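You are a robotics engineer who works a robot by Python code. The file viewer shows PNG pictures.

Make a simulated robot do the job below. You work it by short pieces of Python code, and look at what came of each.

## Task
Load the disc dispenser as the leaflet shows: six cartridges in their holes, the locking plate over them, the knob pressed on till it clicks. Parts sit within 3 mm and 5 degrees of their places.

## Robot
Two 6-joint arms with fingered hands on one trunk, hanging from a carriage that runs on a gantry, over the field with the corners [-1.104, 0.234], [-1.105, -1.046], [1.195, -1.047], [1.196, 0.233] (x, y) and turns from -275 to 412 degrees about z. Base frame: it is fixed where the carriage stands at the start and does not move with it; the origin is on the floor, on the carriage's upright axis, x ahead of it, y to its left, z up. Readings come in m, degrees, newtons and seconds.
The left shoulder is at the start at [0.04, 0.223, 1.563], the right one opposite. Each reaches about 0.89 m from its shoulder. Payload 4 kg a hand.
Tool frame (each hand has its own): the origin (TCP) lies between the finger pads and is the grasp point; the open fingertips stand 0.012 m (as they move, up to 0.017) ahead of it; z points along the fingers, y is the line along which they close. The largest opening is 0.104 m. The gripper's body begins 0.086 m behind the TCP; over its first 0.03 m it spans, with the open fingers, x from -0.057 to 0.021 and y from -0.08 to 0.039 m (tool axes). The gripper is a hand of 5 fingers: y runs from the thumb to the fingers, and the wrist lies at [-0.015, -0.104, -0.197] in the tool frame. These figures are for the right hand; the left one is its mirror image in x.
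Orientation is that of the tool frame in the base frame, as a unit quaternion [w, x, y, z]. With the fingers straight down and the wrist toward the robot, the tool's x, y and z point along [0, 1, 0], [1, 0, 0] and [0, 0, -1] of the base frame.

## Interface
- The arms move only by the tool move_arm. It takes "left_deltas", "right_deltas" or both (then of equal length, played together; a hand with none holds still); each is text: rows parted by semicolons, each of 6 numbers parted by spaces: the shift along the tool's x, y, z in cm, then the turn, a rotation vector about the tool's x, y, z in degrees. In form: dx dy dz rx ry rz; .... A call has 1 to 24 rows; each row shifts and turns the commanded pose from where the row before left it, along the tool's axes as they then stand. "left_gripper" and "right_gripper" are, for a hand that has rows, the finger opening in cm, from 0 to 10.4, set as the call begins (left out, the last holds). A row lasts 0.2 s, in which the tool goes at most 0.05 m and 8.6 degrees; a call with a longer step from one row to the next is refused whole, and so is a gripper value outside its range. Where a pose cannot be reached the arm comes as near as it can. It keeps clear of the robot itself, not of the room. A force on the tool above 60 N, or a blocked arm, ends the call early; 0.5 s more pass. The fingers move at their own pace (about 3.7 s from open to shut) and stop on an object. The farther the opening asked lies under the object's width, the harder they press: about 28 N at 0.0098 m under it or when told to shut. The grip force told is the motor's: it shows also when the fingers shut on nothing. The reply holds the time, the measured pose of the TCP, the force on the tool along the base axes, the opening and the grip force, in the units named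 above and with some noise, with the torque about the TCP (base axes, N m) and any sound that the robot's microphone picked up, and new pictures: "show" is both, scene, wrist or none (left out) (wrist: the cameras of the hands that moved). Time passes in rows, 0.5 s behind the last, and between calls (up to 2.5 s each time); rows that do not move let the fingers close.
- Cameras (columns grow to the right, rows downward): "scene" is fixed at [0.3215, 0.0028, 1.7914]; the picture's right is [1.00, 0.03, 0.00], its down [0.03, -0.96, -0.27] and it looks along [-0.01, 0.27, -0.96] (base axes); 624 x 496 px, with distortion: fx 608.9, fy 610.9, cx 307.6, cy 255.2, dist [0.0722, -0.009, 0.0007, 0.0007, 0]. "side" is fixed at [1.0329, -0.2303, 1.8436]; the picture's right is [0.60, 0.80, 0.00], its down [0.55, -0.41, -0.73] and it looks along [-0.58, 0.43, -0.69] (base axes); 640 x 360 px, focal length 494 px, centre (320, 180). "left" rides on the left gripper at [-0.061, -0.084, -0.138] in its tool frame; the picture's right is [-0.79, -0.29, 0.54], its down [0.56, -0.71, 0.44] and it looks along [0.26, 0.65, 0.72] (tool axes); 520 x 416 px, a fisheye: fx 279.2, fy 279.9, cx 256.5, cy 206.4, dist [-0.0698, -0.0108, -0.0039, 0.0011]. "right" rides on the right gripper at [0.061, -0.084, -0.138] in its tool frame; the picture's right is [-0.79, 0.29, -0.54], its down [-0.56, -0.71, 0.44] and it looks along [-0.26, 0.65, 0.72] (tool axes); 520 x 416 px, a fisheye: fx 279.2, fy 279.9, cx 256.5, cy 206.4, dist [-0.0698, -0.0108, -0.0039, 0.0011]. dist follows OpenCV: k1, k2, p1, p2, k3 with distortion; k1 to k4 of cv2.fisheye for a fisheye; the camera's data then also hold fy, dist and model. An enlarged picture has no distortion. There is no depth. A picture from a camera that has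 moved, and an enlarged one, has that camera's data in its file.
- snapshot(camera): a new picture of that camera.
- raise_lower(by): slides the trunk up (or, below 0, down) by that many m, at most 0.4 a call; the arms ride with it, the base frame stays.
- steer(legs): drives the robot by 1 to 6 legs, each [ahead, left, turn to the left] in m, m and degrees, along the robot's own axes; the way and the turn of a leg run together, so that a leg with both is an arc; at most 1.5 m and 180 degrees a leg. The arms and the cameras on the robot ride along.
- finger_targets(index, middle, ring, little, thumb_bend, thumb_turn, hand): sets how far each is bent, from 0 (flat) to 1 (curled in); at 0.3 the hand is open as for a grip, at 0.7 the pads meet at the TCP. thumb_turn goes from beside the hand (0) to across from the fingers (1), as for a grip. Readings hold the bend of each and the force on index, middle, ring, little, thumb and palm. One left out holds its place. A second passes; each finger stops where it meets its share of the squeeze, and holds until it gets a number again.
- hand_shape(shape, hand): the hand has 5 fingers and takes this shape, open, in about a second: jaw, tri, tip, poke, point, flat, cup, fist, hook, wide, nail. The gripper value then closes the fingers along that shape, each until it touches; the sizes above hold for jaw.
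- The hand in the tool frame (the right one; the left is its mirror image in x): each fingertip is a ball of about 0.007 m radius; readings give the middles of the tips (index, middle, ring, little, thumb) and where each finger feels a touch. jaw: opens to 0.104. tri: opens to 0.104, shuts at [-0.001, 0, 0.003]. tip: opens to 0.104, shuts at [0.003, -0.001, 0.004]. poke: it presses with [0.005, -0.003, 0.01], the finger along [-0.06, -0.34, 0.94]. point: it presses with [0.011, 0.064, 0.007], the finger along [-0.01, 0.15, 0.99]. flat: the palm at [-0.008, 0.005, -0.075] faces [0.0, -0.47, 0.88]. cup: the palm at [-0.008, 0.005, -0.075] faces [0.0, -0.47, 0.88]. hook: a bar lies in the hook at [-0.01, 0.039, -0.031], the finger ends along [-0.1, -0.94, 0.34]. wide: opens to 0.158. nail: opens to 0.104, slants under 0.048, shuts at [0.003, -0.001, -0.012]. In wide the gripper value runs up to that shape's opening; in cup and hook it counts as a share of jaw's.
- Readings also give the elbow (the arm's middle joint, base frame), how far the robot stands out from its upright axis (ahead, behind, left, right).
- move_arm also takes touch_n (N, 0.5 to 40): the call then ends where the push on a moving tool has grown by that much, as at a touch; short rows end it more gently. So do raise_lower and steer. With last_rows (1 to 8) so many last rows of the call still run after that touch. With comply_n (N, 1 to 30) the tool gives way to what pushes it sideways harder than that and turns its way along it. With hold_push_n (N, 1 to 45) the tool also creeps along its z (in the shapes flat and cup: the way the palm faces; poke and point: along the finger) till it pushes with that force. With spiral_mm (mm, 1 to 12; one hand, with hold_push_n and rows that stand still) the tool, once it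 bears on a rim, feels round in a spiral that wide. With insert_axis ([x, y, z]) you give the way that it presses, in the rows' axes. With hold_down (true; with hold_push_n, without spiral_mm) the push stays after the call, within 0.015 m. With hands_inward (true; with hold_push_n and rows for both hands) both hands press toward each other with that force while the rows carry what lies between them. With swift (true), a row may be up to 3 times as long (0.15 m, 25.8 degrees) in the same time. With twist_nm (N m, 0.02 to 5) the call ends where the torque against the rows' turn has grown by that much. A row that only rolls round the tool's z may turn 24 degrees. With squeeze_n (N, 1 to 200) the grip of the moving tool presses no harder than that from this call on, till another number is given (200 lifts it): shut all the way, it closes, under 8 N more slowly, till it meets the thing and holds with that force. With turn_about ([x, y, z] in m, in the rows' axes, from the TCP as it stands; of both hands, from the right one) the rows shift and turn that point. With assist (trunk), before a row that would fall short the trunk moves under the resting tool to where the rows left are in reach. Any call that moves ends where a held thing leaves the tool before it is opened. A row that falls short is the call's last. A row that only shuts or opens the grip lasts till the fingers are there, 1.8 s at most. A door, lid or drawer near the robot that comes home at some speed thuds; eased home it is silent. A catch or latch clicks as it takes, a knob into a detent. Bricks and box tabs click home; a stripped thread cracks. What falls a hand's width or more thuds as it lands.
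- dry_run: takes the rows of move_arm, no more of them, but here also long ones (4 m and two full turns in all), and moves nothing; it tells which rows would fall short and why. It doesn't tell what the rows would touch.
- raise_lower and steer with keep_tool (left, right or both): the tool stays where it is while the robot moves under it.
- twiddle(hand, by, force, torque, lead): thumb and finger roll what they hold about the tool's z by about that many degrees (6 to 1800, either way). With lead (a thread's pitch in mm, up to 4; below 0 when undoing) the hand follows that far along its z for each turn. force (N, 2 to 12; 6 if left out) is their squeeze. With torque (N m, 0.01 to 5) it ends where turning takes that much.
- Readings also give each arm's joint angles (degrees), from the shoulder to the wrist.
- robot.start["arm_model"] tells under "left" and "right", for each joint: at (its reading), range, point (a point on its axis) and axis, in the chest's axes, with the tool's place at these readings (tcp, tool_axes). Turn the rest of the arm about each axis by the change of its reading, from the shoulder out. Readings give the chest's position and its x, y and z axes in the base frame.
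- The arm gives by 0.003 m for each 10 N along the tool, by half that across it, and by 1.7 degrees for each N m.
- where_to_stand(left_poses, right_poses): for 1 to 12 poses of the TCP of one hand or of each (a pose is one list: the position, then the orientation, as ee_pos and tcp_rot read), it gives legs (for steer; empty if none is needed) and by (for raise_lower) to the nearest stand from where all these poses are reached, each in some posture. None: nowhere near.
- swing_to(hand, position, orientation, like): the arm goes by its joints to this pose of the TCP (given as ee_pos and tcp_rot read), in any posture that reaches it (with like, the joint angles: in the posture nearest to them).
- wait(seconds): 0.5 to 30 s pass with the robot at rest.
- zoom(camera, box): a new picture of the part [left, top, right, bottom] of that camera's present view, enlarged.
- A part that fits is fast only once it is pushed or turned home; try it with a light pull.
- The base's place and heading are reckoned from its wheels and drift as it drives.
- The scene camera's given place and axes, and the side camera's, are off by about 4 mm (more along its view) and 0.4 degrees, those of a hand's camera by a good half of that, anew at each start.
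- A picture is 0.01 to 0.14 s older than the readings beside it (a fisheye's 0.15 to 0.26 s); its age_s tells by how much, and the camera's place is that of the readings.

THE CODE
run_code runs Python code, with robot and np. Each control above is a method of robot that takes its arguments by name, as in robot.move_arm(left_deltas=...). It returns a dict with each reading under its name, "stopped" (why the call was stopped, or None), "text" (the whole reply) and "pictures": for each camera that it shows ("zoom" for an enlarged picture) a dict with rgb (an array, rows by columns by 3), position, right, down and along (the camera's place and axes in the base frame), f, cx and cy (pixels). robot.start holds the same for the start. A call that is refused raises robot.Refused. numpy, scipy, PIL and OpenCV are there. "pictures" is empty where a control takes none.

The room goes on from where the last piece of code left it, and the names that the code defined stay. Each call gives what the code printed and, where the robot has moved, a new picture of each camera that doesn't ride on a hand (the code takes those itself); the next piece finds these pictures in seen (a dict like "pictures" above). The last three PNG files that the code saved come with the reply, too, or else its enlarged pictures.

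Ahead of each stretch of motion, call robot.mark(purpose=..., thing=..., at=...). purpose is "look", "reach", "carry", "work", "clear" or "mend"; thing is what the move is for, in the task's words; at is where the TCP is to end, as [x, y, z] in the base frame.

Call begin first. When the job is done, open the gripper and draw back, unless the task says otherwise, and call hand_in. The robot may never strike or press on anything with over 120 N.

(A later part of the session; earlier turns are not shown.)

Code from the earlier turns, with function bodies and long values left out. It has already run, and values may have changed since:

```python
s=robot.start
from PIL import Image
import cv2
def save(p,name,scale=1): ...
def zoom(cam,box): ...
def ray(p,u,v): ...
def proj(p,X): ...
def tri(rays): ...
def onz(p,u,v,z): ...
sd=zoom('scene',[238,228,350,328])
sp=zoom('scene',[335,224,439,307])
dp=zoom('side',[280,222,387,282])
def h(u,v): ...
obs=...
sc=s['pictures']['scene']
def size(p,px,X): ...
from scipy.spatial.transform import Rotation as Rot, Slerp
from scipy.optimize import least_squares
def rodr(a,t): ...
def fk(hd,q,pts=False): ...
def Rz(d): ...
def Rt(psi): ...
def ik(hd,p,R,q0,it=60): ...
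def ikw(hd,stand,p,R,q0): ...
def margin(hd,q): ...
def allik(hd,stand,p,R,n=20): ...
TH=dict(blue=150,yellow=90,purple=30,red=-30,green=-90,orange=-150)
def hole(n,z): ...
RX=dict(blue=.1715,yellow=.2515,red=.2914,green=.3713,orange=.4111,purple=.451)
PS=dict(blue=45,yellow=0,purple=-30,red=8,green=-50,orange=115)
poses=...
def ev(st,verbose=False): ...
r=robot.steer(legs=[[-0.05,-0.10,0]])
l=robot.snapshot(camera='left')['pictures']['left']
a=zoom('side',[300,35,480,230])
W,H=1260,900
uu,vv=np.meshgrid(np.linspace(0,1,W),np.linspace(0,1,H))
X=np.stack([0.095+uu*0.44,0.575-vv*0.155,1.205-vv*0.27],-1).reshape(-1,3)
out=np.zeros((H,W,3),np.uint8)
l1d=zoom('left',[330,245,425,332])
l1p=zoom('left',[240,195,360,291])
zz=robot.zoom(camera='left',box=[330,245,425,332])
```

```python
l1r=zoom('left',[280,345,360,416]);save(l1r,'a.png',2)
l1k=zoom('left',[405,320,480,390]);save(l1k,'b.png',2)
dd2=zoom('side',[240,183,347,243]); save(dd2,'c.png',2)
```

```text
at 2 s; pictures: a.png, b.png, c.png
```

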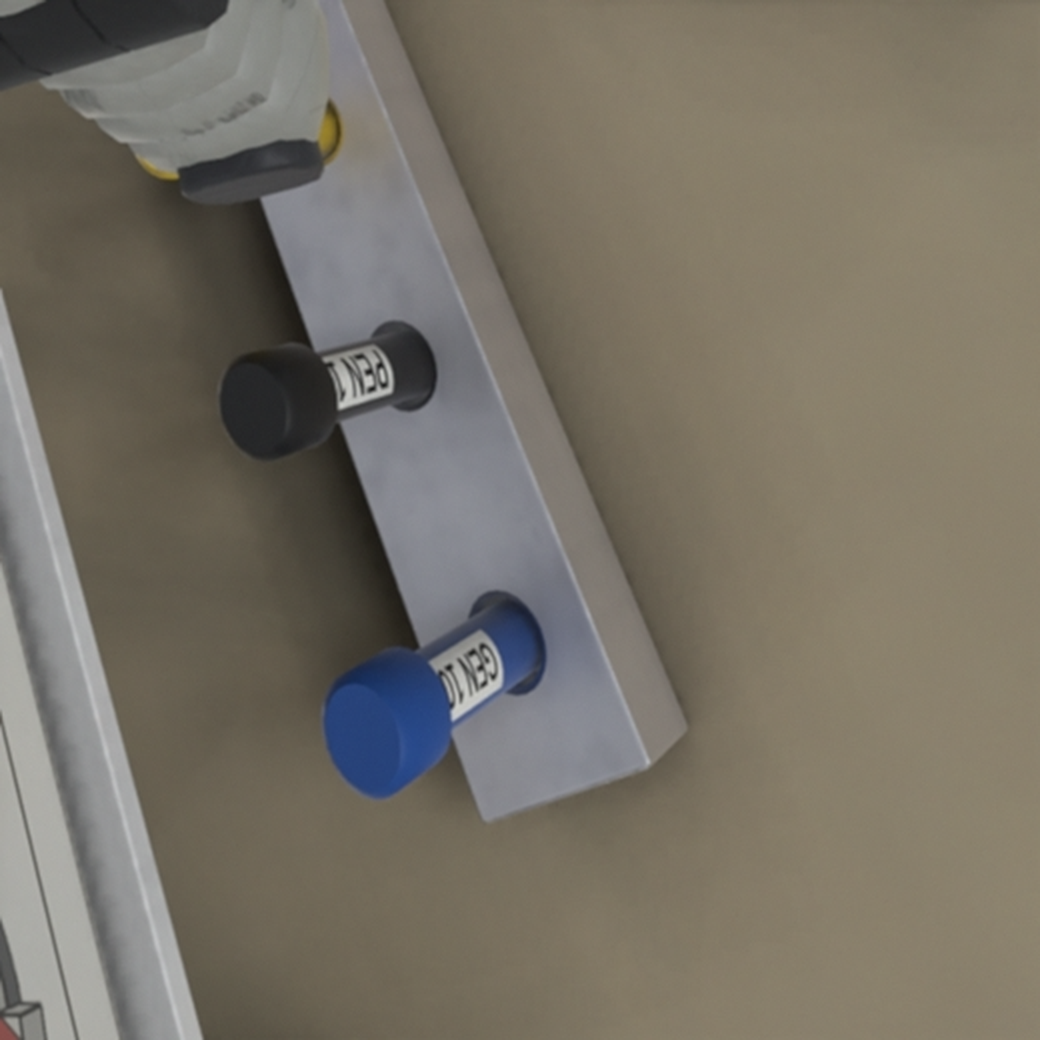

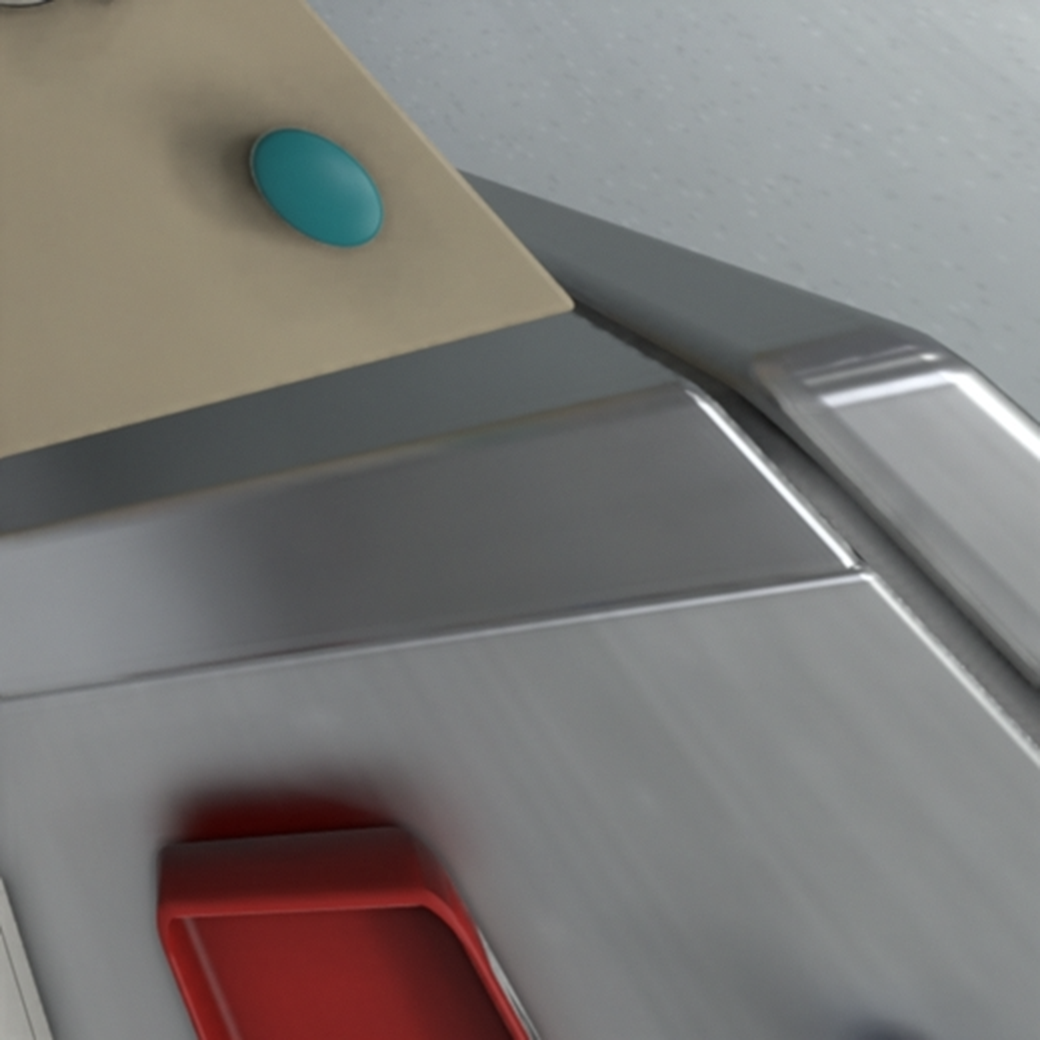

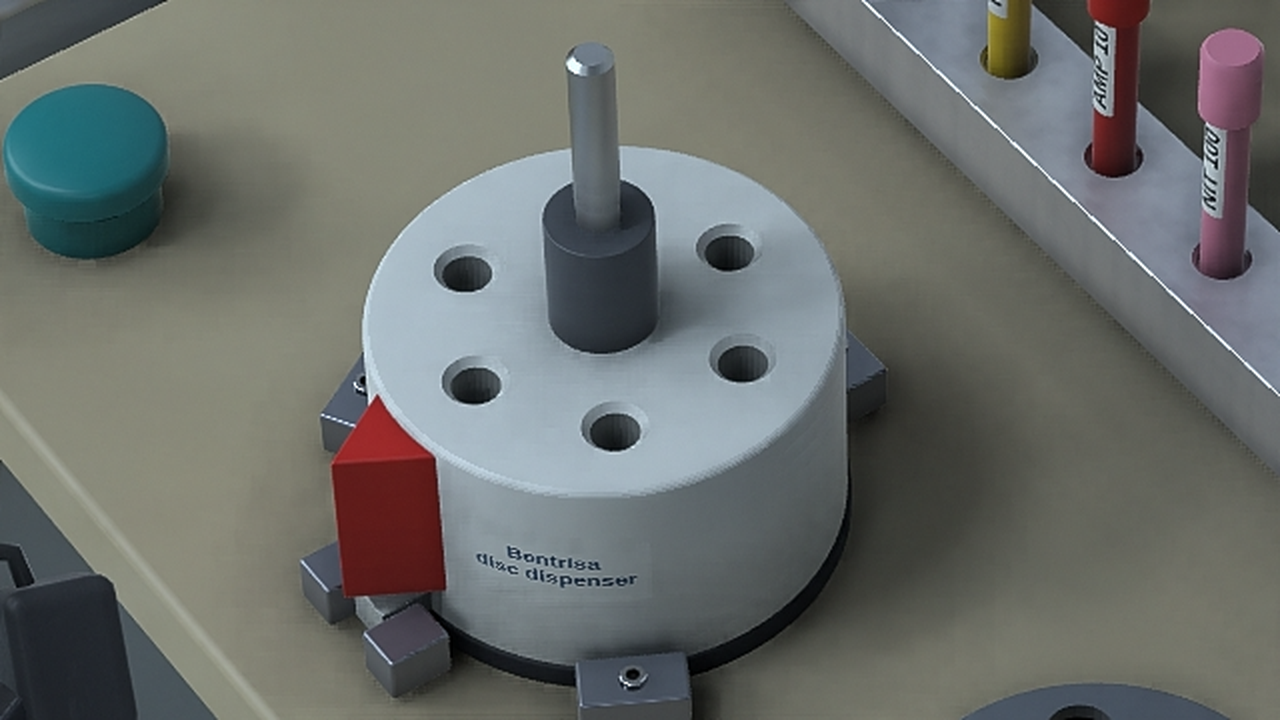

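```python
CN=['blue','black','yellow','red','pink','green','orange','purple']
OB=[]  # (name, cam, view, pic, (u,v))
def add(cam,view,p,d):
    for n,uv in d.items(): OB.append((n,cam,view,{k:v for k,v in p.items() if k!='rgb'},h(*uv)))
for n,o in obs.items():
    add('scene',0,o[0][0],{n:o[0][1]});add('side',0,o[1][0],{n:o[1][1]})
add('scene',0,sd,dict(d_yellow=(617,187.5),d_blue=(423,289),d_purple=(806,298),d_orange=(413,504),d_red=(801,513),d_green=(604,618)))
add('side',0,dd2,dict(d_yellow=(728,248),d_purple=(742,359),d_red=(614,426),d_green=(474,380),d_orange=(466,269)))
add('scene',0,sp,dict(p_yellow=(617,248),p_purple=(833,375),p_red=(834,618),p_green=(615,734),p_orange=(397,602),p_blue=(400,360)))
add('side',0,dp,dict(p_yellow=(745,315),p_purple=(766,440),p_red=(640,515),p_green=(493,462),p_orange=(477,337)))
add('left',1,l1d,dict(d_red=(369,244),d_green=(557,340),d_orange=(577,547),d_blue=(391,638),d_yellow=(211,521),d_purple=(208,333),post=(267,321),collar=(341,398)))
add('left',1,l1p,dict(hub=(677,357),p_red=(731,268),p_green=(860,326),p_orange=(857,472),p_blue=(718,554),p_yellow=(595,486),purple=(61,498),orange=(115,660),rack_fr_top=(259,497),h_orange=(286,748),h_green=(350,919)))
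add('left',1,l1r,dict(blue=(363,739),black=(253,408),h_blue=(508,642),h_black=(404,366),rack_fl_top=(648,767),rack_fl_bot=(688,728)))
add('left',1,l1k,dict(knob=(317,187)))
names0=dict(Dx=.292,Dy=.228,Dz=.919,Dyaw=0,postz=.077,colz=.030,Rx=.1715,Ry=.3678,Rz=.882,Ryaw=0,capz=.066,Px=.437,Py=.252,Pz=.864,Pyaw=0,hubz=.028,Kx=.146,Ky=.181,Kz=.8815,Tz=.857,re=.02,rw=.0155)
def model(g,n):
    def hx(c,yaw,col): a=np.radians(TH[col])+yaw;return np.array([c[0]+.033*np.cos(a),c[1]+.033*np.sin(a),c[2]])
    def rk(a,b,z): return np.array([g['Rx']+a*np.cos(g['Ryaw'])-b*np.sin(g['Ryaw']),g['Ry']+a*np.sin(g['Ryaw'])+b*np.cos(g['Ryaw']),z])
    if n.startswith('d_'): return hx((g['Dx'],g['Dy'],g['Dz']),g['Dyaw'],n[2:])
    if n.startswith('p_'): return hx((g['Px'],g['Py'],g['Pz']),g['Pyaw'],n[2:])
    if n.startswith('h_'): return rk(.04*CN.index(n[2:]),0,g['Rz'])
    if n in CN: return rk(.04*CN.index(n),0,g['Rz']+g['capz'])
    if n=='post': return np.array([g['Dx'],g['Dy'],g['Dz']+g['postz']])
    if n=='collar': return np.array([g['Dx'],g['Dy'],g['Dz']+g['colz']])
    if n=='hub': return np.array([g['Px'],g['Py'],g['Pz']+g['hubz']])
    if n=='knob': return np.array([g['Kx'],g['Ky'],g['Kz']])
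    if n.startswith('rack_'):
        return rk(-g['re'] if n[6]=='l' else .28+g['re'],-g['rw'] if n[5]=='f' else g['rw'],g['Rz'] if n.endswith('top') else g['Tz'])
def camR(p):
    M=np.array([p['right'],p['down'],p['along']],float).T;U,_,V=np.linalg.svd(M);return U@V
def corr(p,c,v=None):
    R=camR(p);q=dict(p);c=np.array(c)+(0 if v is None else v)
    q['position']=np.array(p['position'])+R@c[:3];R2=R@Rot.from_rotvec(c[3:]).as_matrix()
    q['right'],q['down'],q['along']=R2.T;return q
def BA(verbose=True):
    global G,CC,VV
    ks=list(names0);views=sorted({o[2] for o in OB if o[1]=='left'})
    pre=[(n,cam,v,np.array(p['position']),camR(p),camR(p).T@ray(corr(p,np.zeros(6)),*uv)[1]) for n,cam,v,p,uv in OB]
    def unpack(x):
        g=dict(zip(ks,x));x=x[len(ks):]
        return g,dict(scene=x[:6],side=x[6:12],left=x[12:18]),{v:x[18+6*i:24+6*i] for i,v in enumerate(views)}
    def f(x,full=False):
        g,C,V=unpack(x);res=[];cache={}
        for n,cam,v,o,R,d in pre:
            if (cam,v) not in cache:
                c=C[cam]+(V[v] if cam=='left' else 0);cache[cam,v]=(c[:3],Rot.from_rotvec(c[3:]).as_matrix())
            t,dR=cache[cam,v]
            e=np.cross(R.T@(model(g,n)-o)-t,dR@d)
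            res.append(e/(0.0005 if n.startswith('rack') or n=='knob' else 0.0002))
        if full: return res
        res=list(np.concatenate(res))
        for cam,(a,b) in dict(scene=(.005,.005),side=(.005,.005),left=(.0015,.003)).items():
            res+=list(C[cam][:3]/a)+list(C[cam][3:]/b)
        for v in views: res+=list(V[v][:3]/.0005)+list(V[v][3:]/.0015)
        return np.array(res)
    x0=np.r_[[names0[k] for k in ks],np.zeros(18+6*len(views))]
    sol=least_squares(f,x0,x_scale=.001)
    G,CC,VV=unpack(sol.x)
    sd_=np.sqrt(np.diag(np.linalg.pinv(sol.jac.T@sol.jac)))
    if verbose:
        print({k:round(float(G[k]),4) for k in ks});print('sd',sd_[:4]);print(CC);print(VV)
        rs=f(sol.x,True);print('rms',np.sqrt(np.mean(np.square(rs))),[(o[0],o[1],o[2],round(float(np.linalg.norm(e)),1)) for o,e in zip(OB,rs) if np.linalg.norm(e)>2])
BA()
print('bench corner',tri([ray(sc,123,342),ray(l1k,*h(862,570))]))
```

```text
{'Dx': 0.2915, 'Dy': 0.2341, 'Dz': 0.9135, 'Dyaw': -0.0002, 'postz': 0.078, 'colz': 0.0299, 'Rx': 0.1719, 'Ry': 0.3741, 'Rz': 0.8779, 'Ryaw': -0.0008, 'capz': 0.0664, 'Px': 0.4372, 'Py': 0.2581, 'Pz': 0.8577, 'Pyaw': -0.013, 'hubz': 0.028, 'Kx': 0.1445, 'Ky': 0.1878, 'Kz': 0.8752, 'Tz': 0.8525, 're': 0.0195, 'rw': 0.0155}
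sd [0.0015 0.0015 0.0015 0.0027]
{'scene': array([-0.0033, -0.001 ,  0.0054,  0.0028,  0.0032,  0.0058]), 'side': array([ 0.0019, -0.    , -0.0032, -0.0001,  0.0029, -0.0032]), 'left': array([ 0.    , -0.0003, -0.0002, -0.0009, -0.0031, -0.0002])}
{1: array([ 0.    , -0.    , -0.    , -0.0002, -0.0008, -0.    ])}
rms 0.508310670498029 [('blue', 'side', 0, 2.3), ('post', 'left', 1, 2.0), ('collar', 'left', 1, 2.1), ('rack_fr_top', 'left', 1, 2.8)]
bench corner (array([0.0261, 0.1254, 0.8291]), [0.001968203089610615, 0.001968203089610568])
at 2 s; pictures: none, as the robot has not moved
```

```python
last=r
def pose(r=None):
    r=r or last;q=r['left_tcp_rot'];return np.array(r['left_ee_pos']),Rot.from_quat([q[1],q[2],q[3],q[0]]).as_matrix()
def rows_from(poses,p0,R0_):
    out=[];p,R=p0,R0_
    for pn,Rn in poses:
        d=R.T@(pn-p)*100;w=np.degrees(Rot.from_matrix(R.T@Rn).as_rotvec())
        out.append(' '.join('%.4f'%v for v in np.r_[d,w]));p,R=pn,Rn
    return '; '.join(out)
def plan(wps,R1=None,step=0.035,rstep=7.0,blend=0.03,start=None,ease=True,rwin=(0,1)):
    p0,Ra=start or pose();R1=Ra if R1 is None else R1
    W=[p0]+[np.array(w,float) for w in wps];pts=[W[0]]
    for i in range(1,len(W)-1):
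        a,b,c=W[i-1],W[i],W[i+1];la,lc=np.linalg.norm(b-a),np.linalg.norm(c-b)
        bl=blend[i-1] if np.ndim(blend) else blend
        A=b+(a-b)/la*min(bl,la*(.9 if i==1 else .5));C=b+(c-b)/lc*min(bl,lc*(.9 if i==len(W)-2 else .5))
        pts+=[(1-t)**2*A+2*t*(1-t)*b+t*t*C for t in np.linspace(0,1,12)]
    pts=np.array(pts+[W[-1]]);S=np.r_[0,np.cumsum(np.linalg.norm(np.diff(pts,axis=0),axis=1))]
    rv=Rot.from_matrix(Ra.T@R1).as_rotvec();ang=np.degrees(np.linalg.norm(rv))
    for n in range(1,25):
        w=np.ones(n)
        if ease and n>=3: w[0]=w[-1]=.5
        if ease and n>=6: w[0]=w[-1]=.35;w[1]=w[-2]=.75
        w/=w.sum()
        if w.max()*S[-1]<=step and w.max()*ang/(rwin[1]-rwin[0])<=rstep: break
    T=np.cumsum(w)
    return [(np.array([np.interp(t*S[-1],S,pts[:,k]) for k in range(3)]),Ra@Rot.from_rotvec(rv*np.clip((t-rwin[0])/(rwin[1]-rwin[0]),0,1)).as_matrix()) for t in T]
def rep(r,tgt=None):
    p,R=pose(r)
    print('t',r['time_s'],'stop',r['stopped'],'pos',p,'psi %.2f'%np.degrees(np.arctan2(R[1,1],R[0,1])),'z',R[:2,2],'F',r['left_force'],'w',r['left_width'],'g',r['left_grip_force'],'ff',r['left_finger forces'])
    if tgt is not None: print('   err mm',(p-tgt[0])*1000,'deg',np.degrees(Rot.from_matrix(R@tgt[1].T).as_rotvec()))
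    base={'stopped','text','pictures','time_s','trunk travel left (down, up)','robot x, y, heading','stands out','chest position','chest axes'}
    for ln in r['text'].split('\n'):
        k=ln.split(':')[0]
        if k not in s and k not in base: print('   >',ln)
def run(ps,grip=None,check=True,**kw):
    global last
    rows=rows_from(ps,*pose())
    if grip is not None: kw['left_gripper']=grip
    last=robot.move_arm(left_deltas=rows,**kw);rep(last,ps[-1]);return last
def still(n,grip=None,**kw):
    global last
    if grip is not None: kw['left_gripper']=grip
    last=robot.move_arm(left_deltas='; '.join(['0 0 0 0 0 0']*n),**kw);rep(last);return last
def dry(ps): return robot.dry_run(left_deltas=rows_from(ps,*pose()))['text']
OFF=np.array([0.001,0.0,0])
def tcp_for(axis_xy,z,psi): return np.r_[axis_xy[:2],z]-Rt(psi)@OFF
cb=model(G,'blue')
ps=plan([tcp_for(cb,1.03,50),tcp_for(cb,0.972,50)],Rt(50),blend=.05,rwin=(0,.85))
print(len(ps),dry(ps))
```

```text
11 every row is in reach
left fingertips at the last pose, as now bent (base frame): [[0.218, 0.411, 0.969], [0.203, 0.425, 0.968], [0.148, 0.385, 1.027], [0.134, 0.393, 1.033], [0.134, 0.327, 0.969]]
at 2 s; pictures: scene, side
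```

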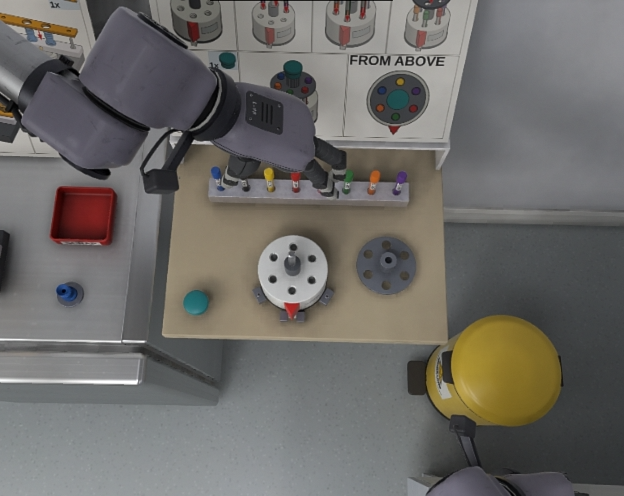

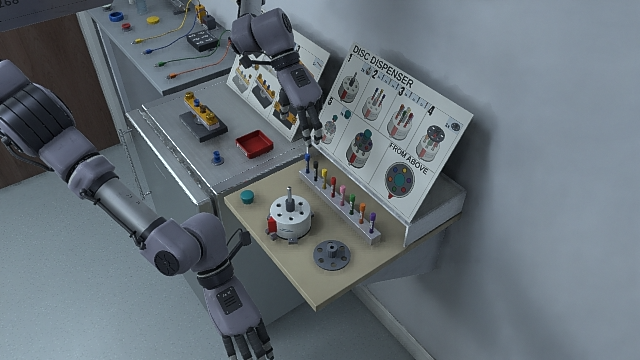

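```python
robot.mark(purpose='reach',thing='blue cartridge',at=list(tcp_for(cb,0.938,50)))
ps=plan([tcp_for(cb,1.03,50),tcp_for(cb,0.970,50)],Rt(50),blend=.05,rwin=(0,.85),step=.028)
r2=run(ps,grip=2.8)
print(r2['left_fingertips'],r2['left_joint angles'],r2['chest position'])
l2=robot.snapshot(camera='left')['pictures']['left']; save(l2,'a.png',2)
def cp(p,cam,view=None): return corr(p,CC[cam],VV.get(view) if cam=='left' else None)
def zoom_at(cam,X,half):
    base=s['pictures'][cam] if cam!='left' else robot.snapshot(camera='left')['pictures']['left']
    u,v=proj(cp(base,cam),X)[0];H_,W_=base['rgb'].shape[:2]
    hw=half;hh=half*(H_/W_ if cam!='left' else 1)
    return zoom(cam,[int(round(max(0,u-hw))),int(round(max(0,v-hh))),int(round(min(W_,u+hw))),int(round(min(H_,v+hh)))])
b=zoom_at('side',pose()[0]+[0,0,0.0],54);save(b,'b.png',2)
l2r=zoom_at('left',model(G,'h_black')+[0,0,.03],70);save(l2r,'c.png',2)
```

```text
t 5.1 stop None pos [0.1735 0.3721 0.9703] psi 49.87 z [-0.0012  0.0026] F [-0.1, -0.1, 0.7] w 0.0261 g 0.0 ff [0.0, 0.0, 0.1, 0.2, 0.0, 0.0]
   err mm [ 0.7914 -1.3681  0.3   ] deg [ 0.1469  0.0685 -0.1327]
   > left joints allow a turn about the tool's z of: [50.0, -120.0]
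[[-0.0064, 0.0204, 0.0043], [0.0096, 0.0208, 0.0037], [0.0258, -0.0067, -0.0563], [0.0414, -0.0096, -0.0608], [-0.0003, -0.023, 0.003]] [-40.2, 25.9, 0.0, 101.7, -20.9, -46.6, 82.6] [-0.0485, -0.0994, 1.5626]
at 5 s; pictures: scene, side, a.png, b.png, c.png
```

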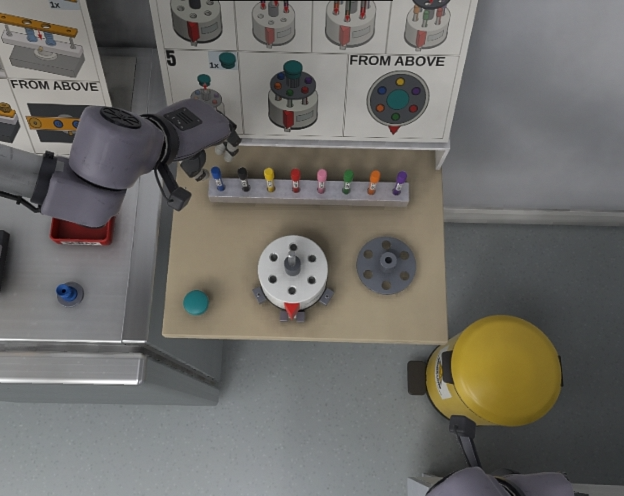

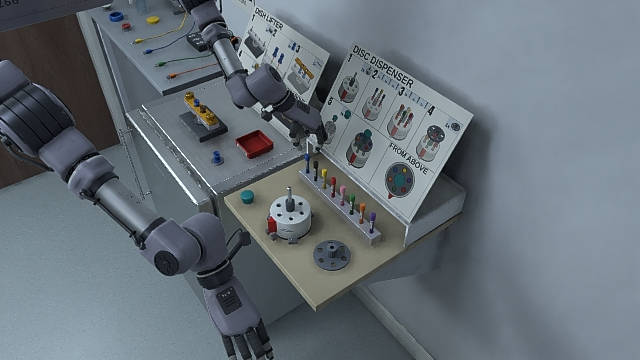

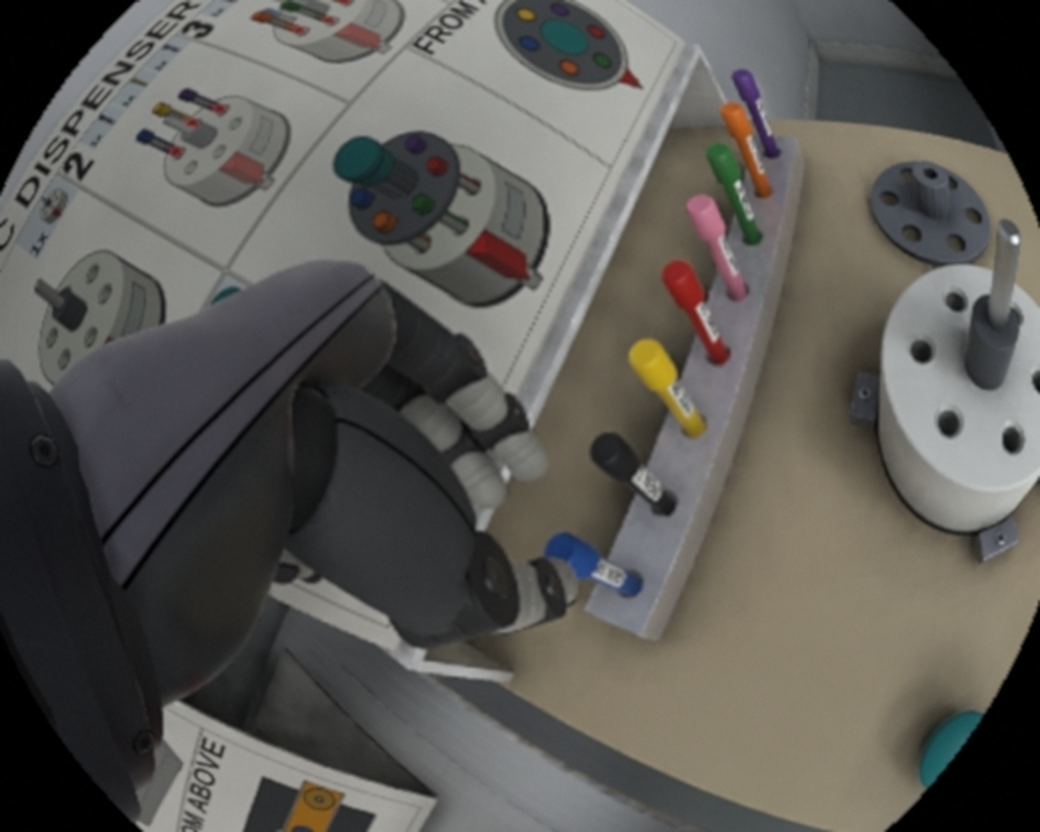

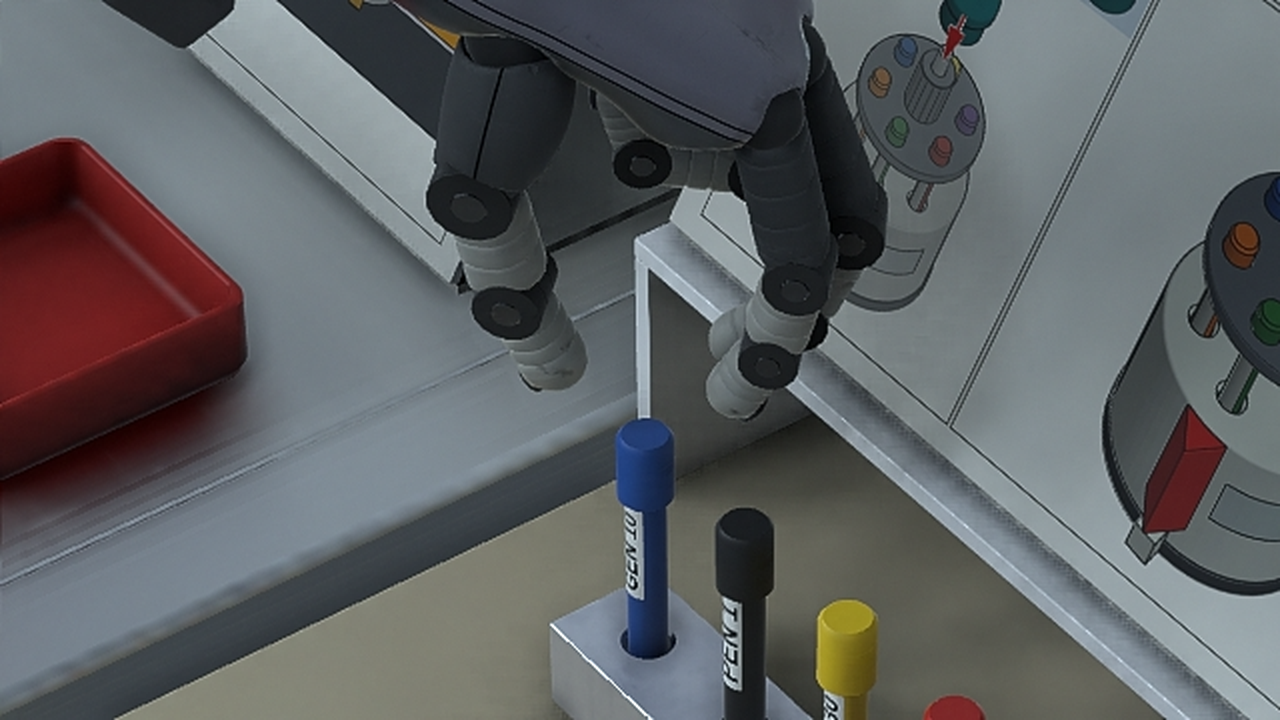

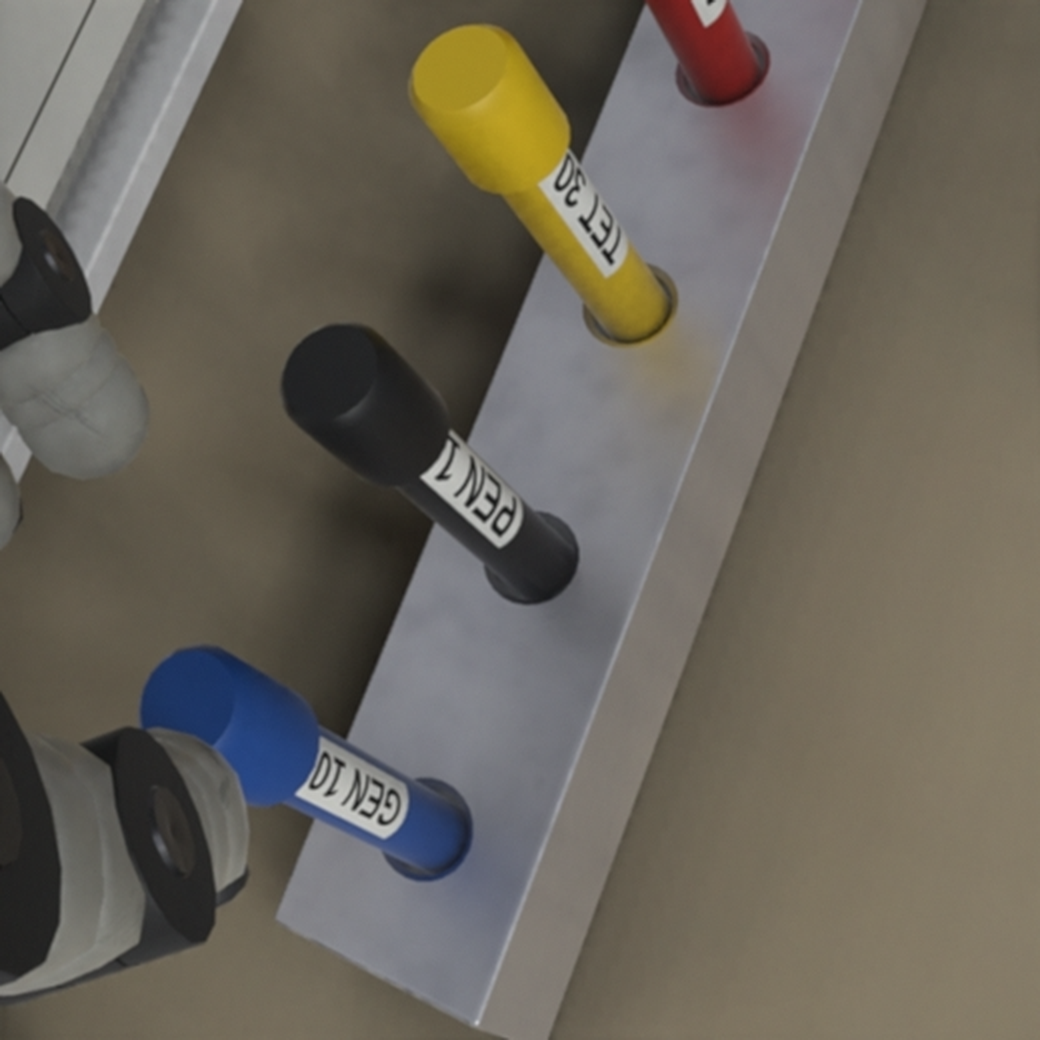

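```python
add('left',2,l2r,dict(yellow=(460,67),black=(330,370),blue=(188,697),h_blue=(427,829),h_black=(532,557),h_yellow=(631,305),h_red=(723,68),rack_fl_top=(478,1026),rack_bl_top=(276,918)))
BA()
def tips(r=None):
    r=r or last;p,R=pose(r);return p+np.array(r['left_fingertips'])@R.T
def ov(p,cam,view=None,balls=(),circles=(),pts=(),scale=2):
    im=np.array(Image.fromarray(p['rgb']).resize((p['rgb'].shape[1]*scale,p['rgb'].shape[0]*scale),Image.LANCZOS));q=cp(p,cam,view)
    def dots(X,col):
        for u,v in (proj(q,X)+.5)*scale-.5:
            if abs(u)<5000 and abs(v)<5000: cv2.circle(im,(int(round(u*8)),int(round(v*8))),10,col,-1,cv2.LINE_AA,3)
    t=np.linspace(0,2*np.pi,24,endpoint=False)[:,None]
    for X,rr in balls:
        d=X-q['position'];d/=np.linalg.norm(d);a=np.cross(d,[0,0,1]);a/=np.linalg.norm(a);b=np.cross(d,a)
        dots(X+rr*(np.cos(t)*a+np.sin(t)*b),(255,0,255))
    for X,rr in circles: dots(np.array(X)+rr*np.c_[np.cos(t),np.sin(t),0*t],(0,255,0))
    if len(pts): dots(np.array(pts),(0,255,255))
    return im
T=tips();bl=[(T[i],.007) for i in (0,1,4)];ci=[(model(G,n),.006) for n in CN]+[(model(G,'d_'+n),.007) for n in TH]+[(model(G,'post'),.0035)]
save(ov(b,'side',balls=bl,circles=ci),'a.png')
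l2f=zoom_at('left',pose()[0],55);save(ov(l2f,'left',None,balls=bl,circles=ci),'b.png')
s2=zoom_at('scene',pose()[0],52);save(ov(s2,'scene',balls=bl,circles=ci),'c.png')
```

```text
{'Dx': 0.2913, 'Dy': 0.2344, 'Dz': 0.913, 'Dyaw': -0.0001, 'postz': 0.0781, 'colz': 0.0299, 'Rx': 0.1717, 'Ry': 0.3744, 'Rz': 0.8773, 'Ryaw': -0.0005, 'capz': 0.0665, 'Px': 0.437, 'Py': 0.2584, 'Pz': 0.8572, 'Pyaw': -0.0128, 'hubz': 0.0281, 'Kx': 0.1443, 'Ky': 0.188, 'Kz': 0.8747, 'Tz': 0.8519, 're': 0.0195, 'rw': 0.0155}
sd [0.0009 0.0009 0.0014 0.0027]
{'scene': array([-0.0036, -0.0015,  0.0058,  0.0024,  0.0033,  0.0057]), 'side': array([ 0.0022, -0.0006, -0.0028, -0.0006,  0.0027, -0.0031]), 'left': array([-0.0002,  0.0003, -0.0004,  0.0005, -0.0029, -0.0008])}
{1: array([ 0.0002,  0.0002,  0.0003, -0.0013, -0.0006,  0.    ]), 2: array([-0.0002, -0.0001, -0.0004,  0.0014, -0.0001, -0.0002])}
rms 0.5082257891656566 [('blue', 'side', 0, 2.4), ('collar', 'left', 1, 2.1), ('rack_fr_top', 'left', 1, 2.7)]
at 5 s; pictures: a.png, b.png, c.png
```

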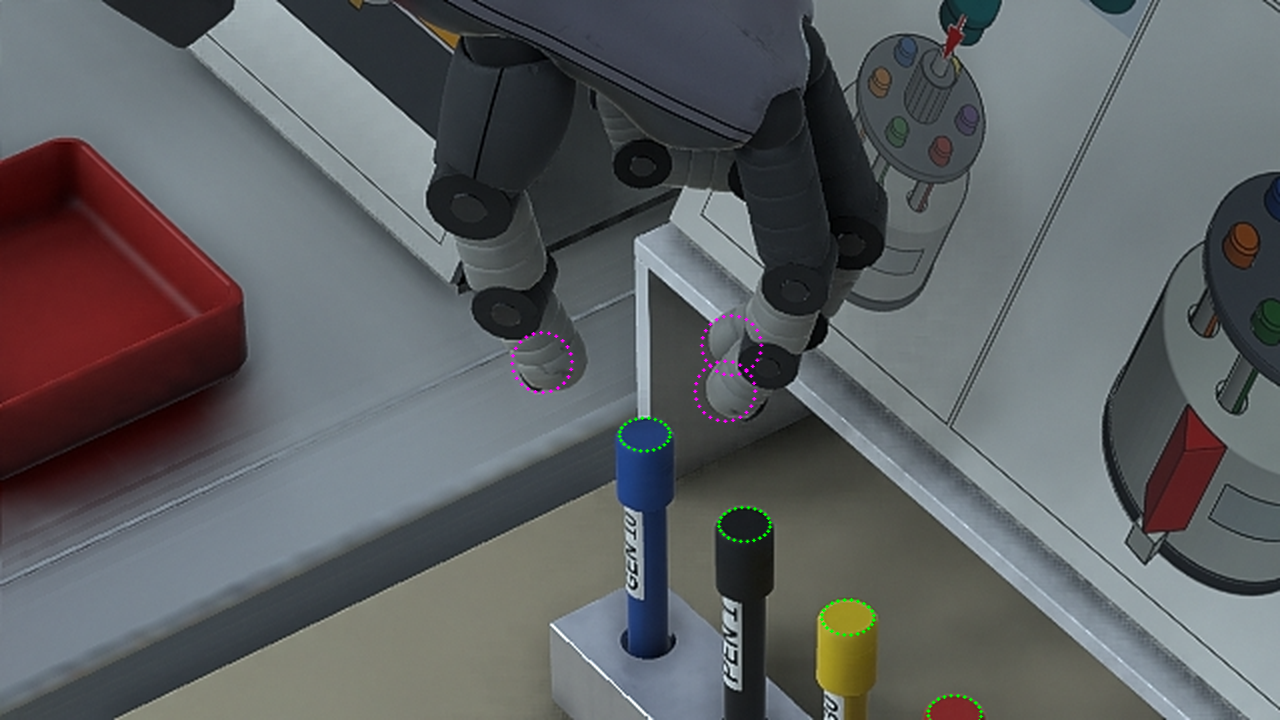

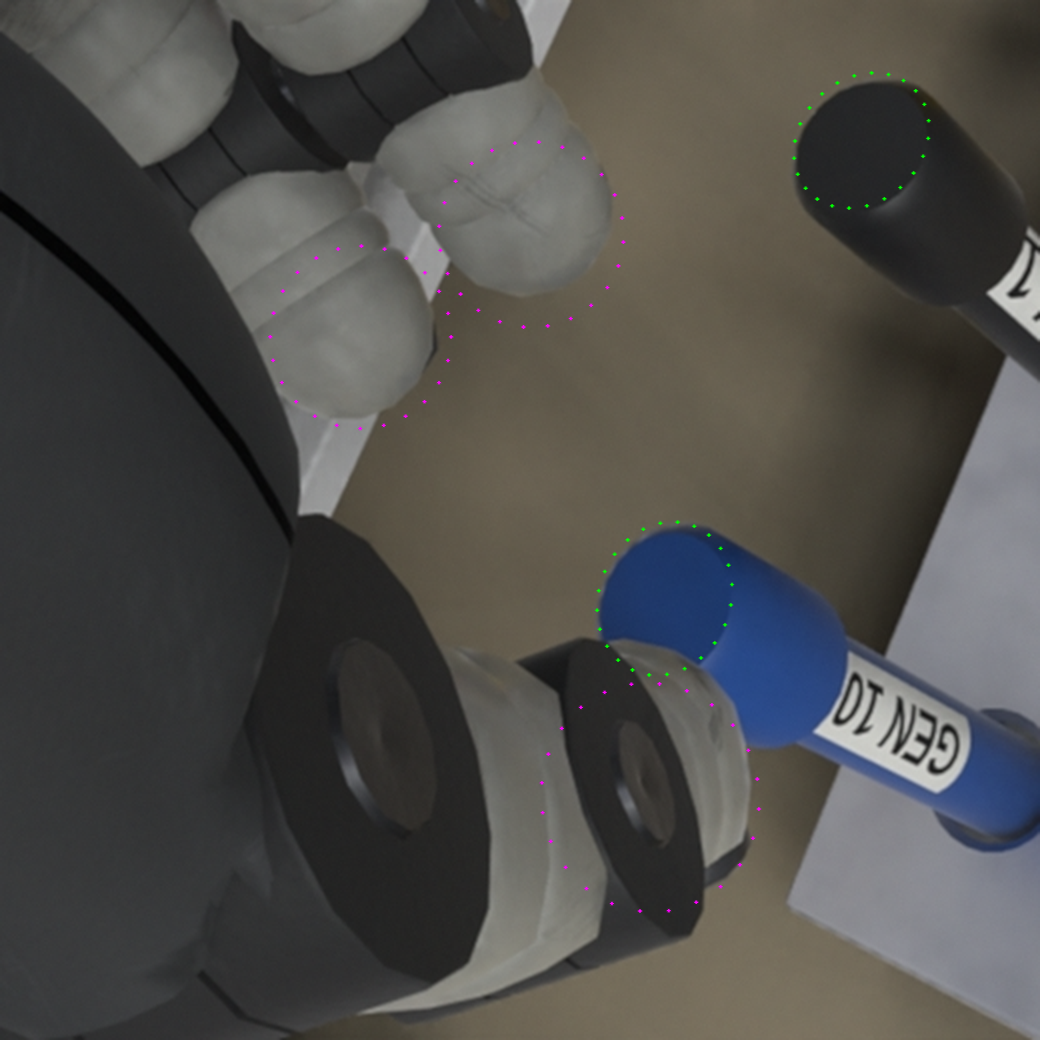

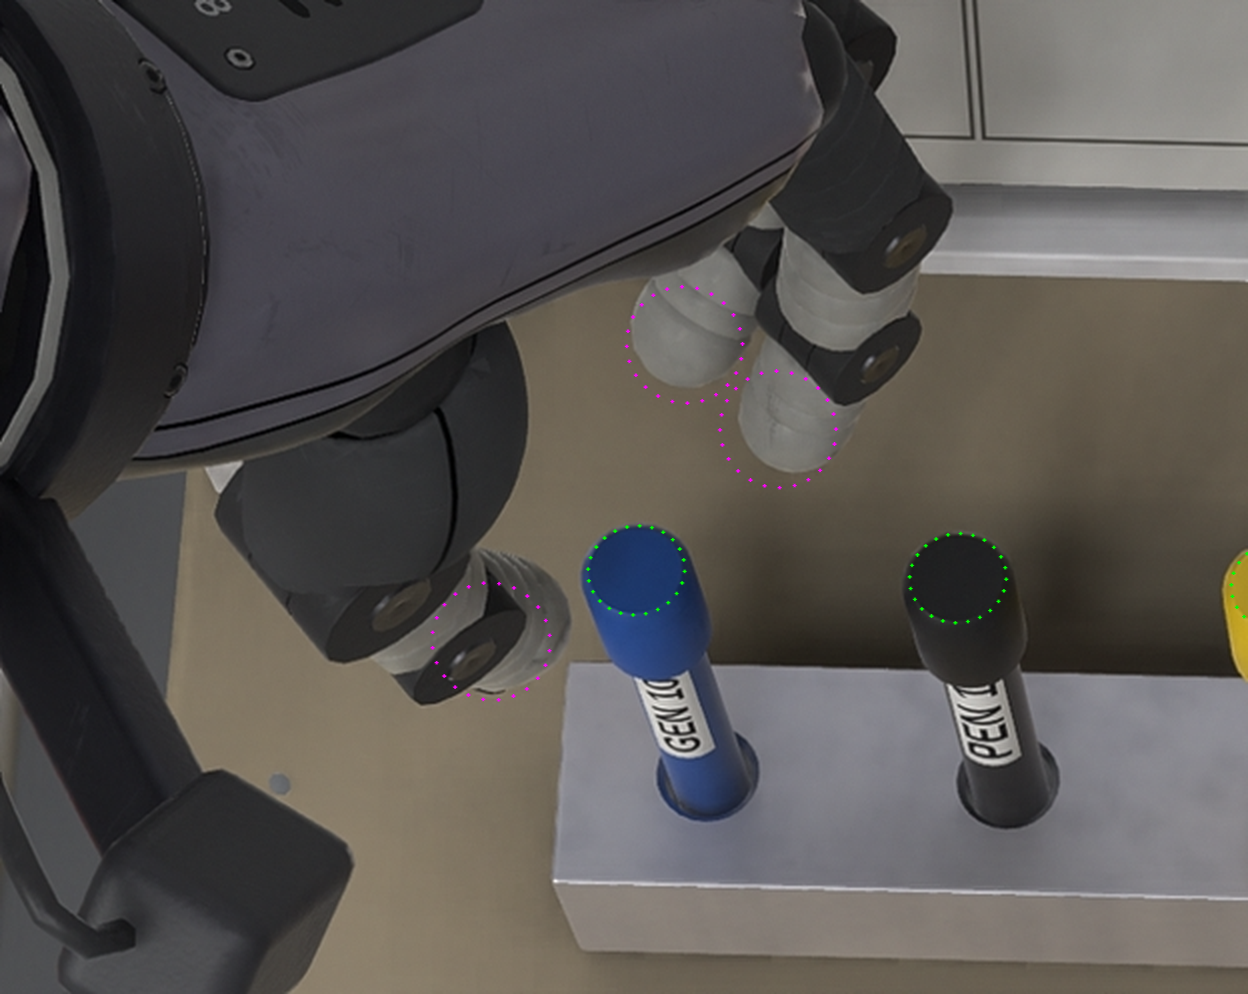

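```python
print(l2['position'],l2f['position'])
OFF=np.array([0.0016,0.0020,0])
cb=model(G,'blue')
tg=tcp_for(cb,0.938,50)
robot.mark(purpose='reach',thing='blue cartridge',at=list(tg))
run(plan([tg],Rt(50),step=.014))
p,R=pose()
if np.linalg.norm((p-tg)[:2])<0.0012:
    still(1,grip=0,squeeze_n=8)
    print(last['left_fingertips'])
def views(X,cams=('side','left','scene'),half=dict(side=54,left=55,scene=52),circles=(),pts=(),balls=False):
    out={}
    for cam,fn in zip(cams,'abc'):
        p=zoom_at(cam,X,half[cam]);out[cam]=p;T=tips()
        save(ov(p,cam,None,balls=[(T[i],.007) for i in (0,1,4)] if balls else (),circles=circles,pts=pts),fn+'.png')
    return out
V=views(pose()[0]-[0,0,.02],circles=[(model(G,n),.006) for n in CN],balls=True)
```

```text
[0.1655 0.2692 1.1078] [0.1655 0.2692 1.1078]
t 6.3 stop None pos [0.1709 0.3733 0.9382] psi 50.01 z [-0.0012  0.0026] F [-0.7, 1.3, 0.1] w 0.0261 g 0.0 ff [0.0, 0.0, 0.1, 0.0, 0.0, 0.1]
   err mm [-0.716   1.4989  0.2   ] deg [0.1468 0.0685 0.0142]
   > left joints allow a turn about the tool's z of: [40.0, -120.0]
at 6 s; pictures: scene, side, a.png, b.png, c.png
```

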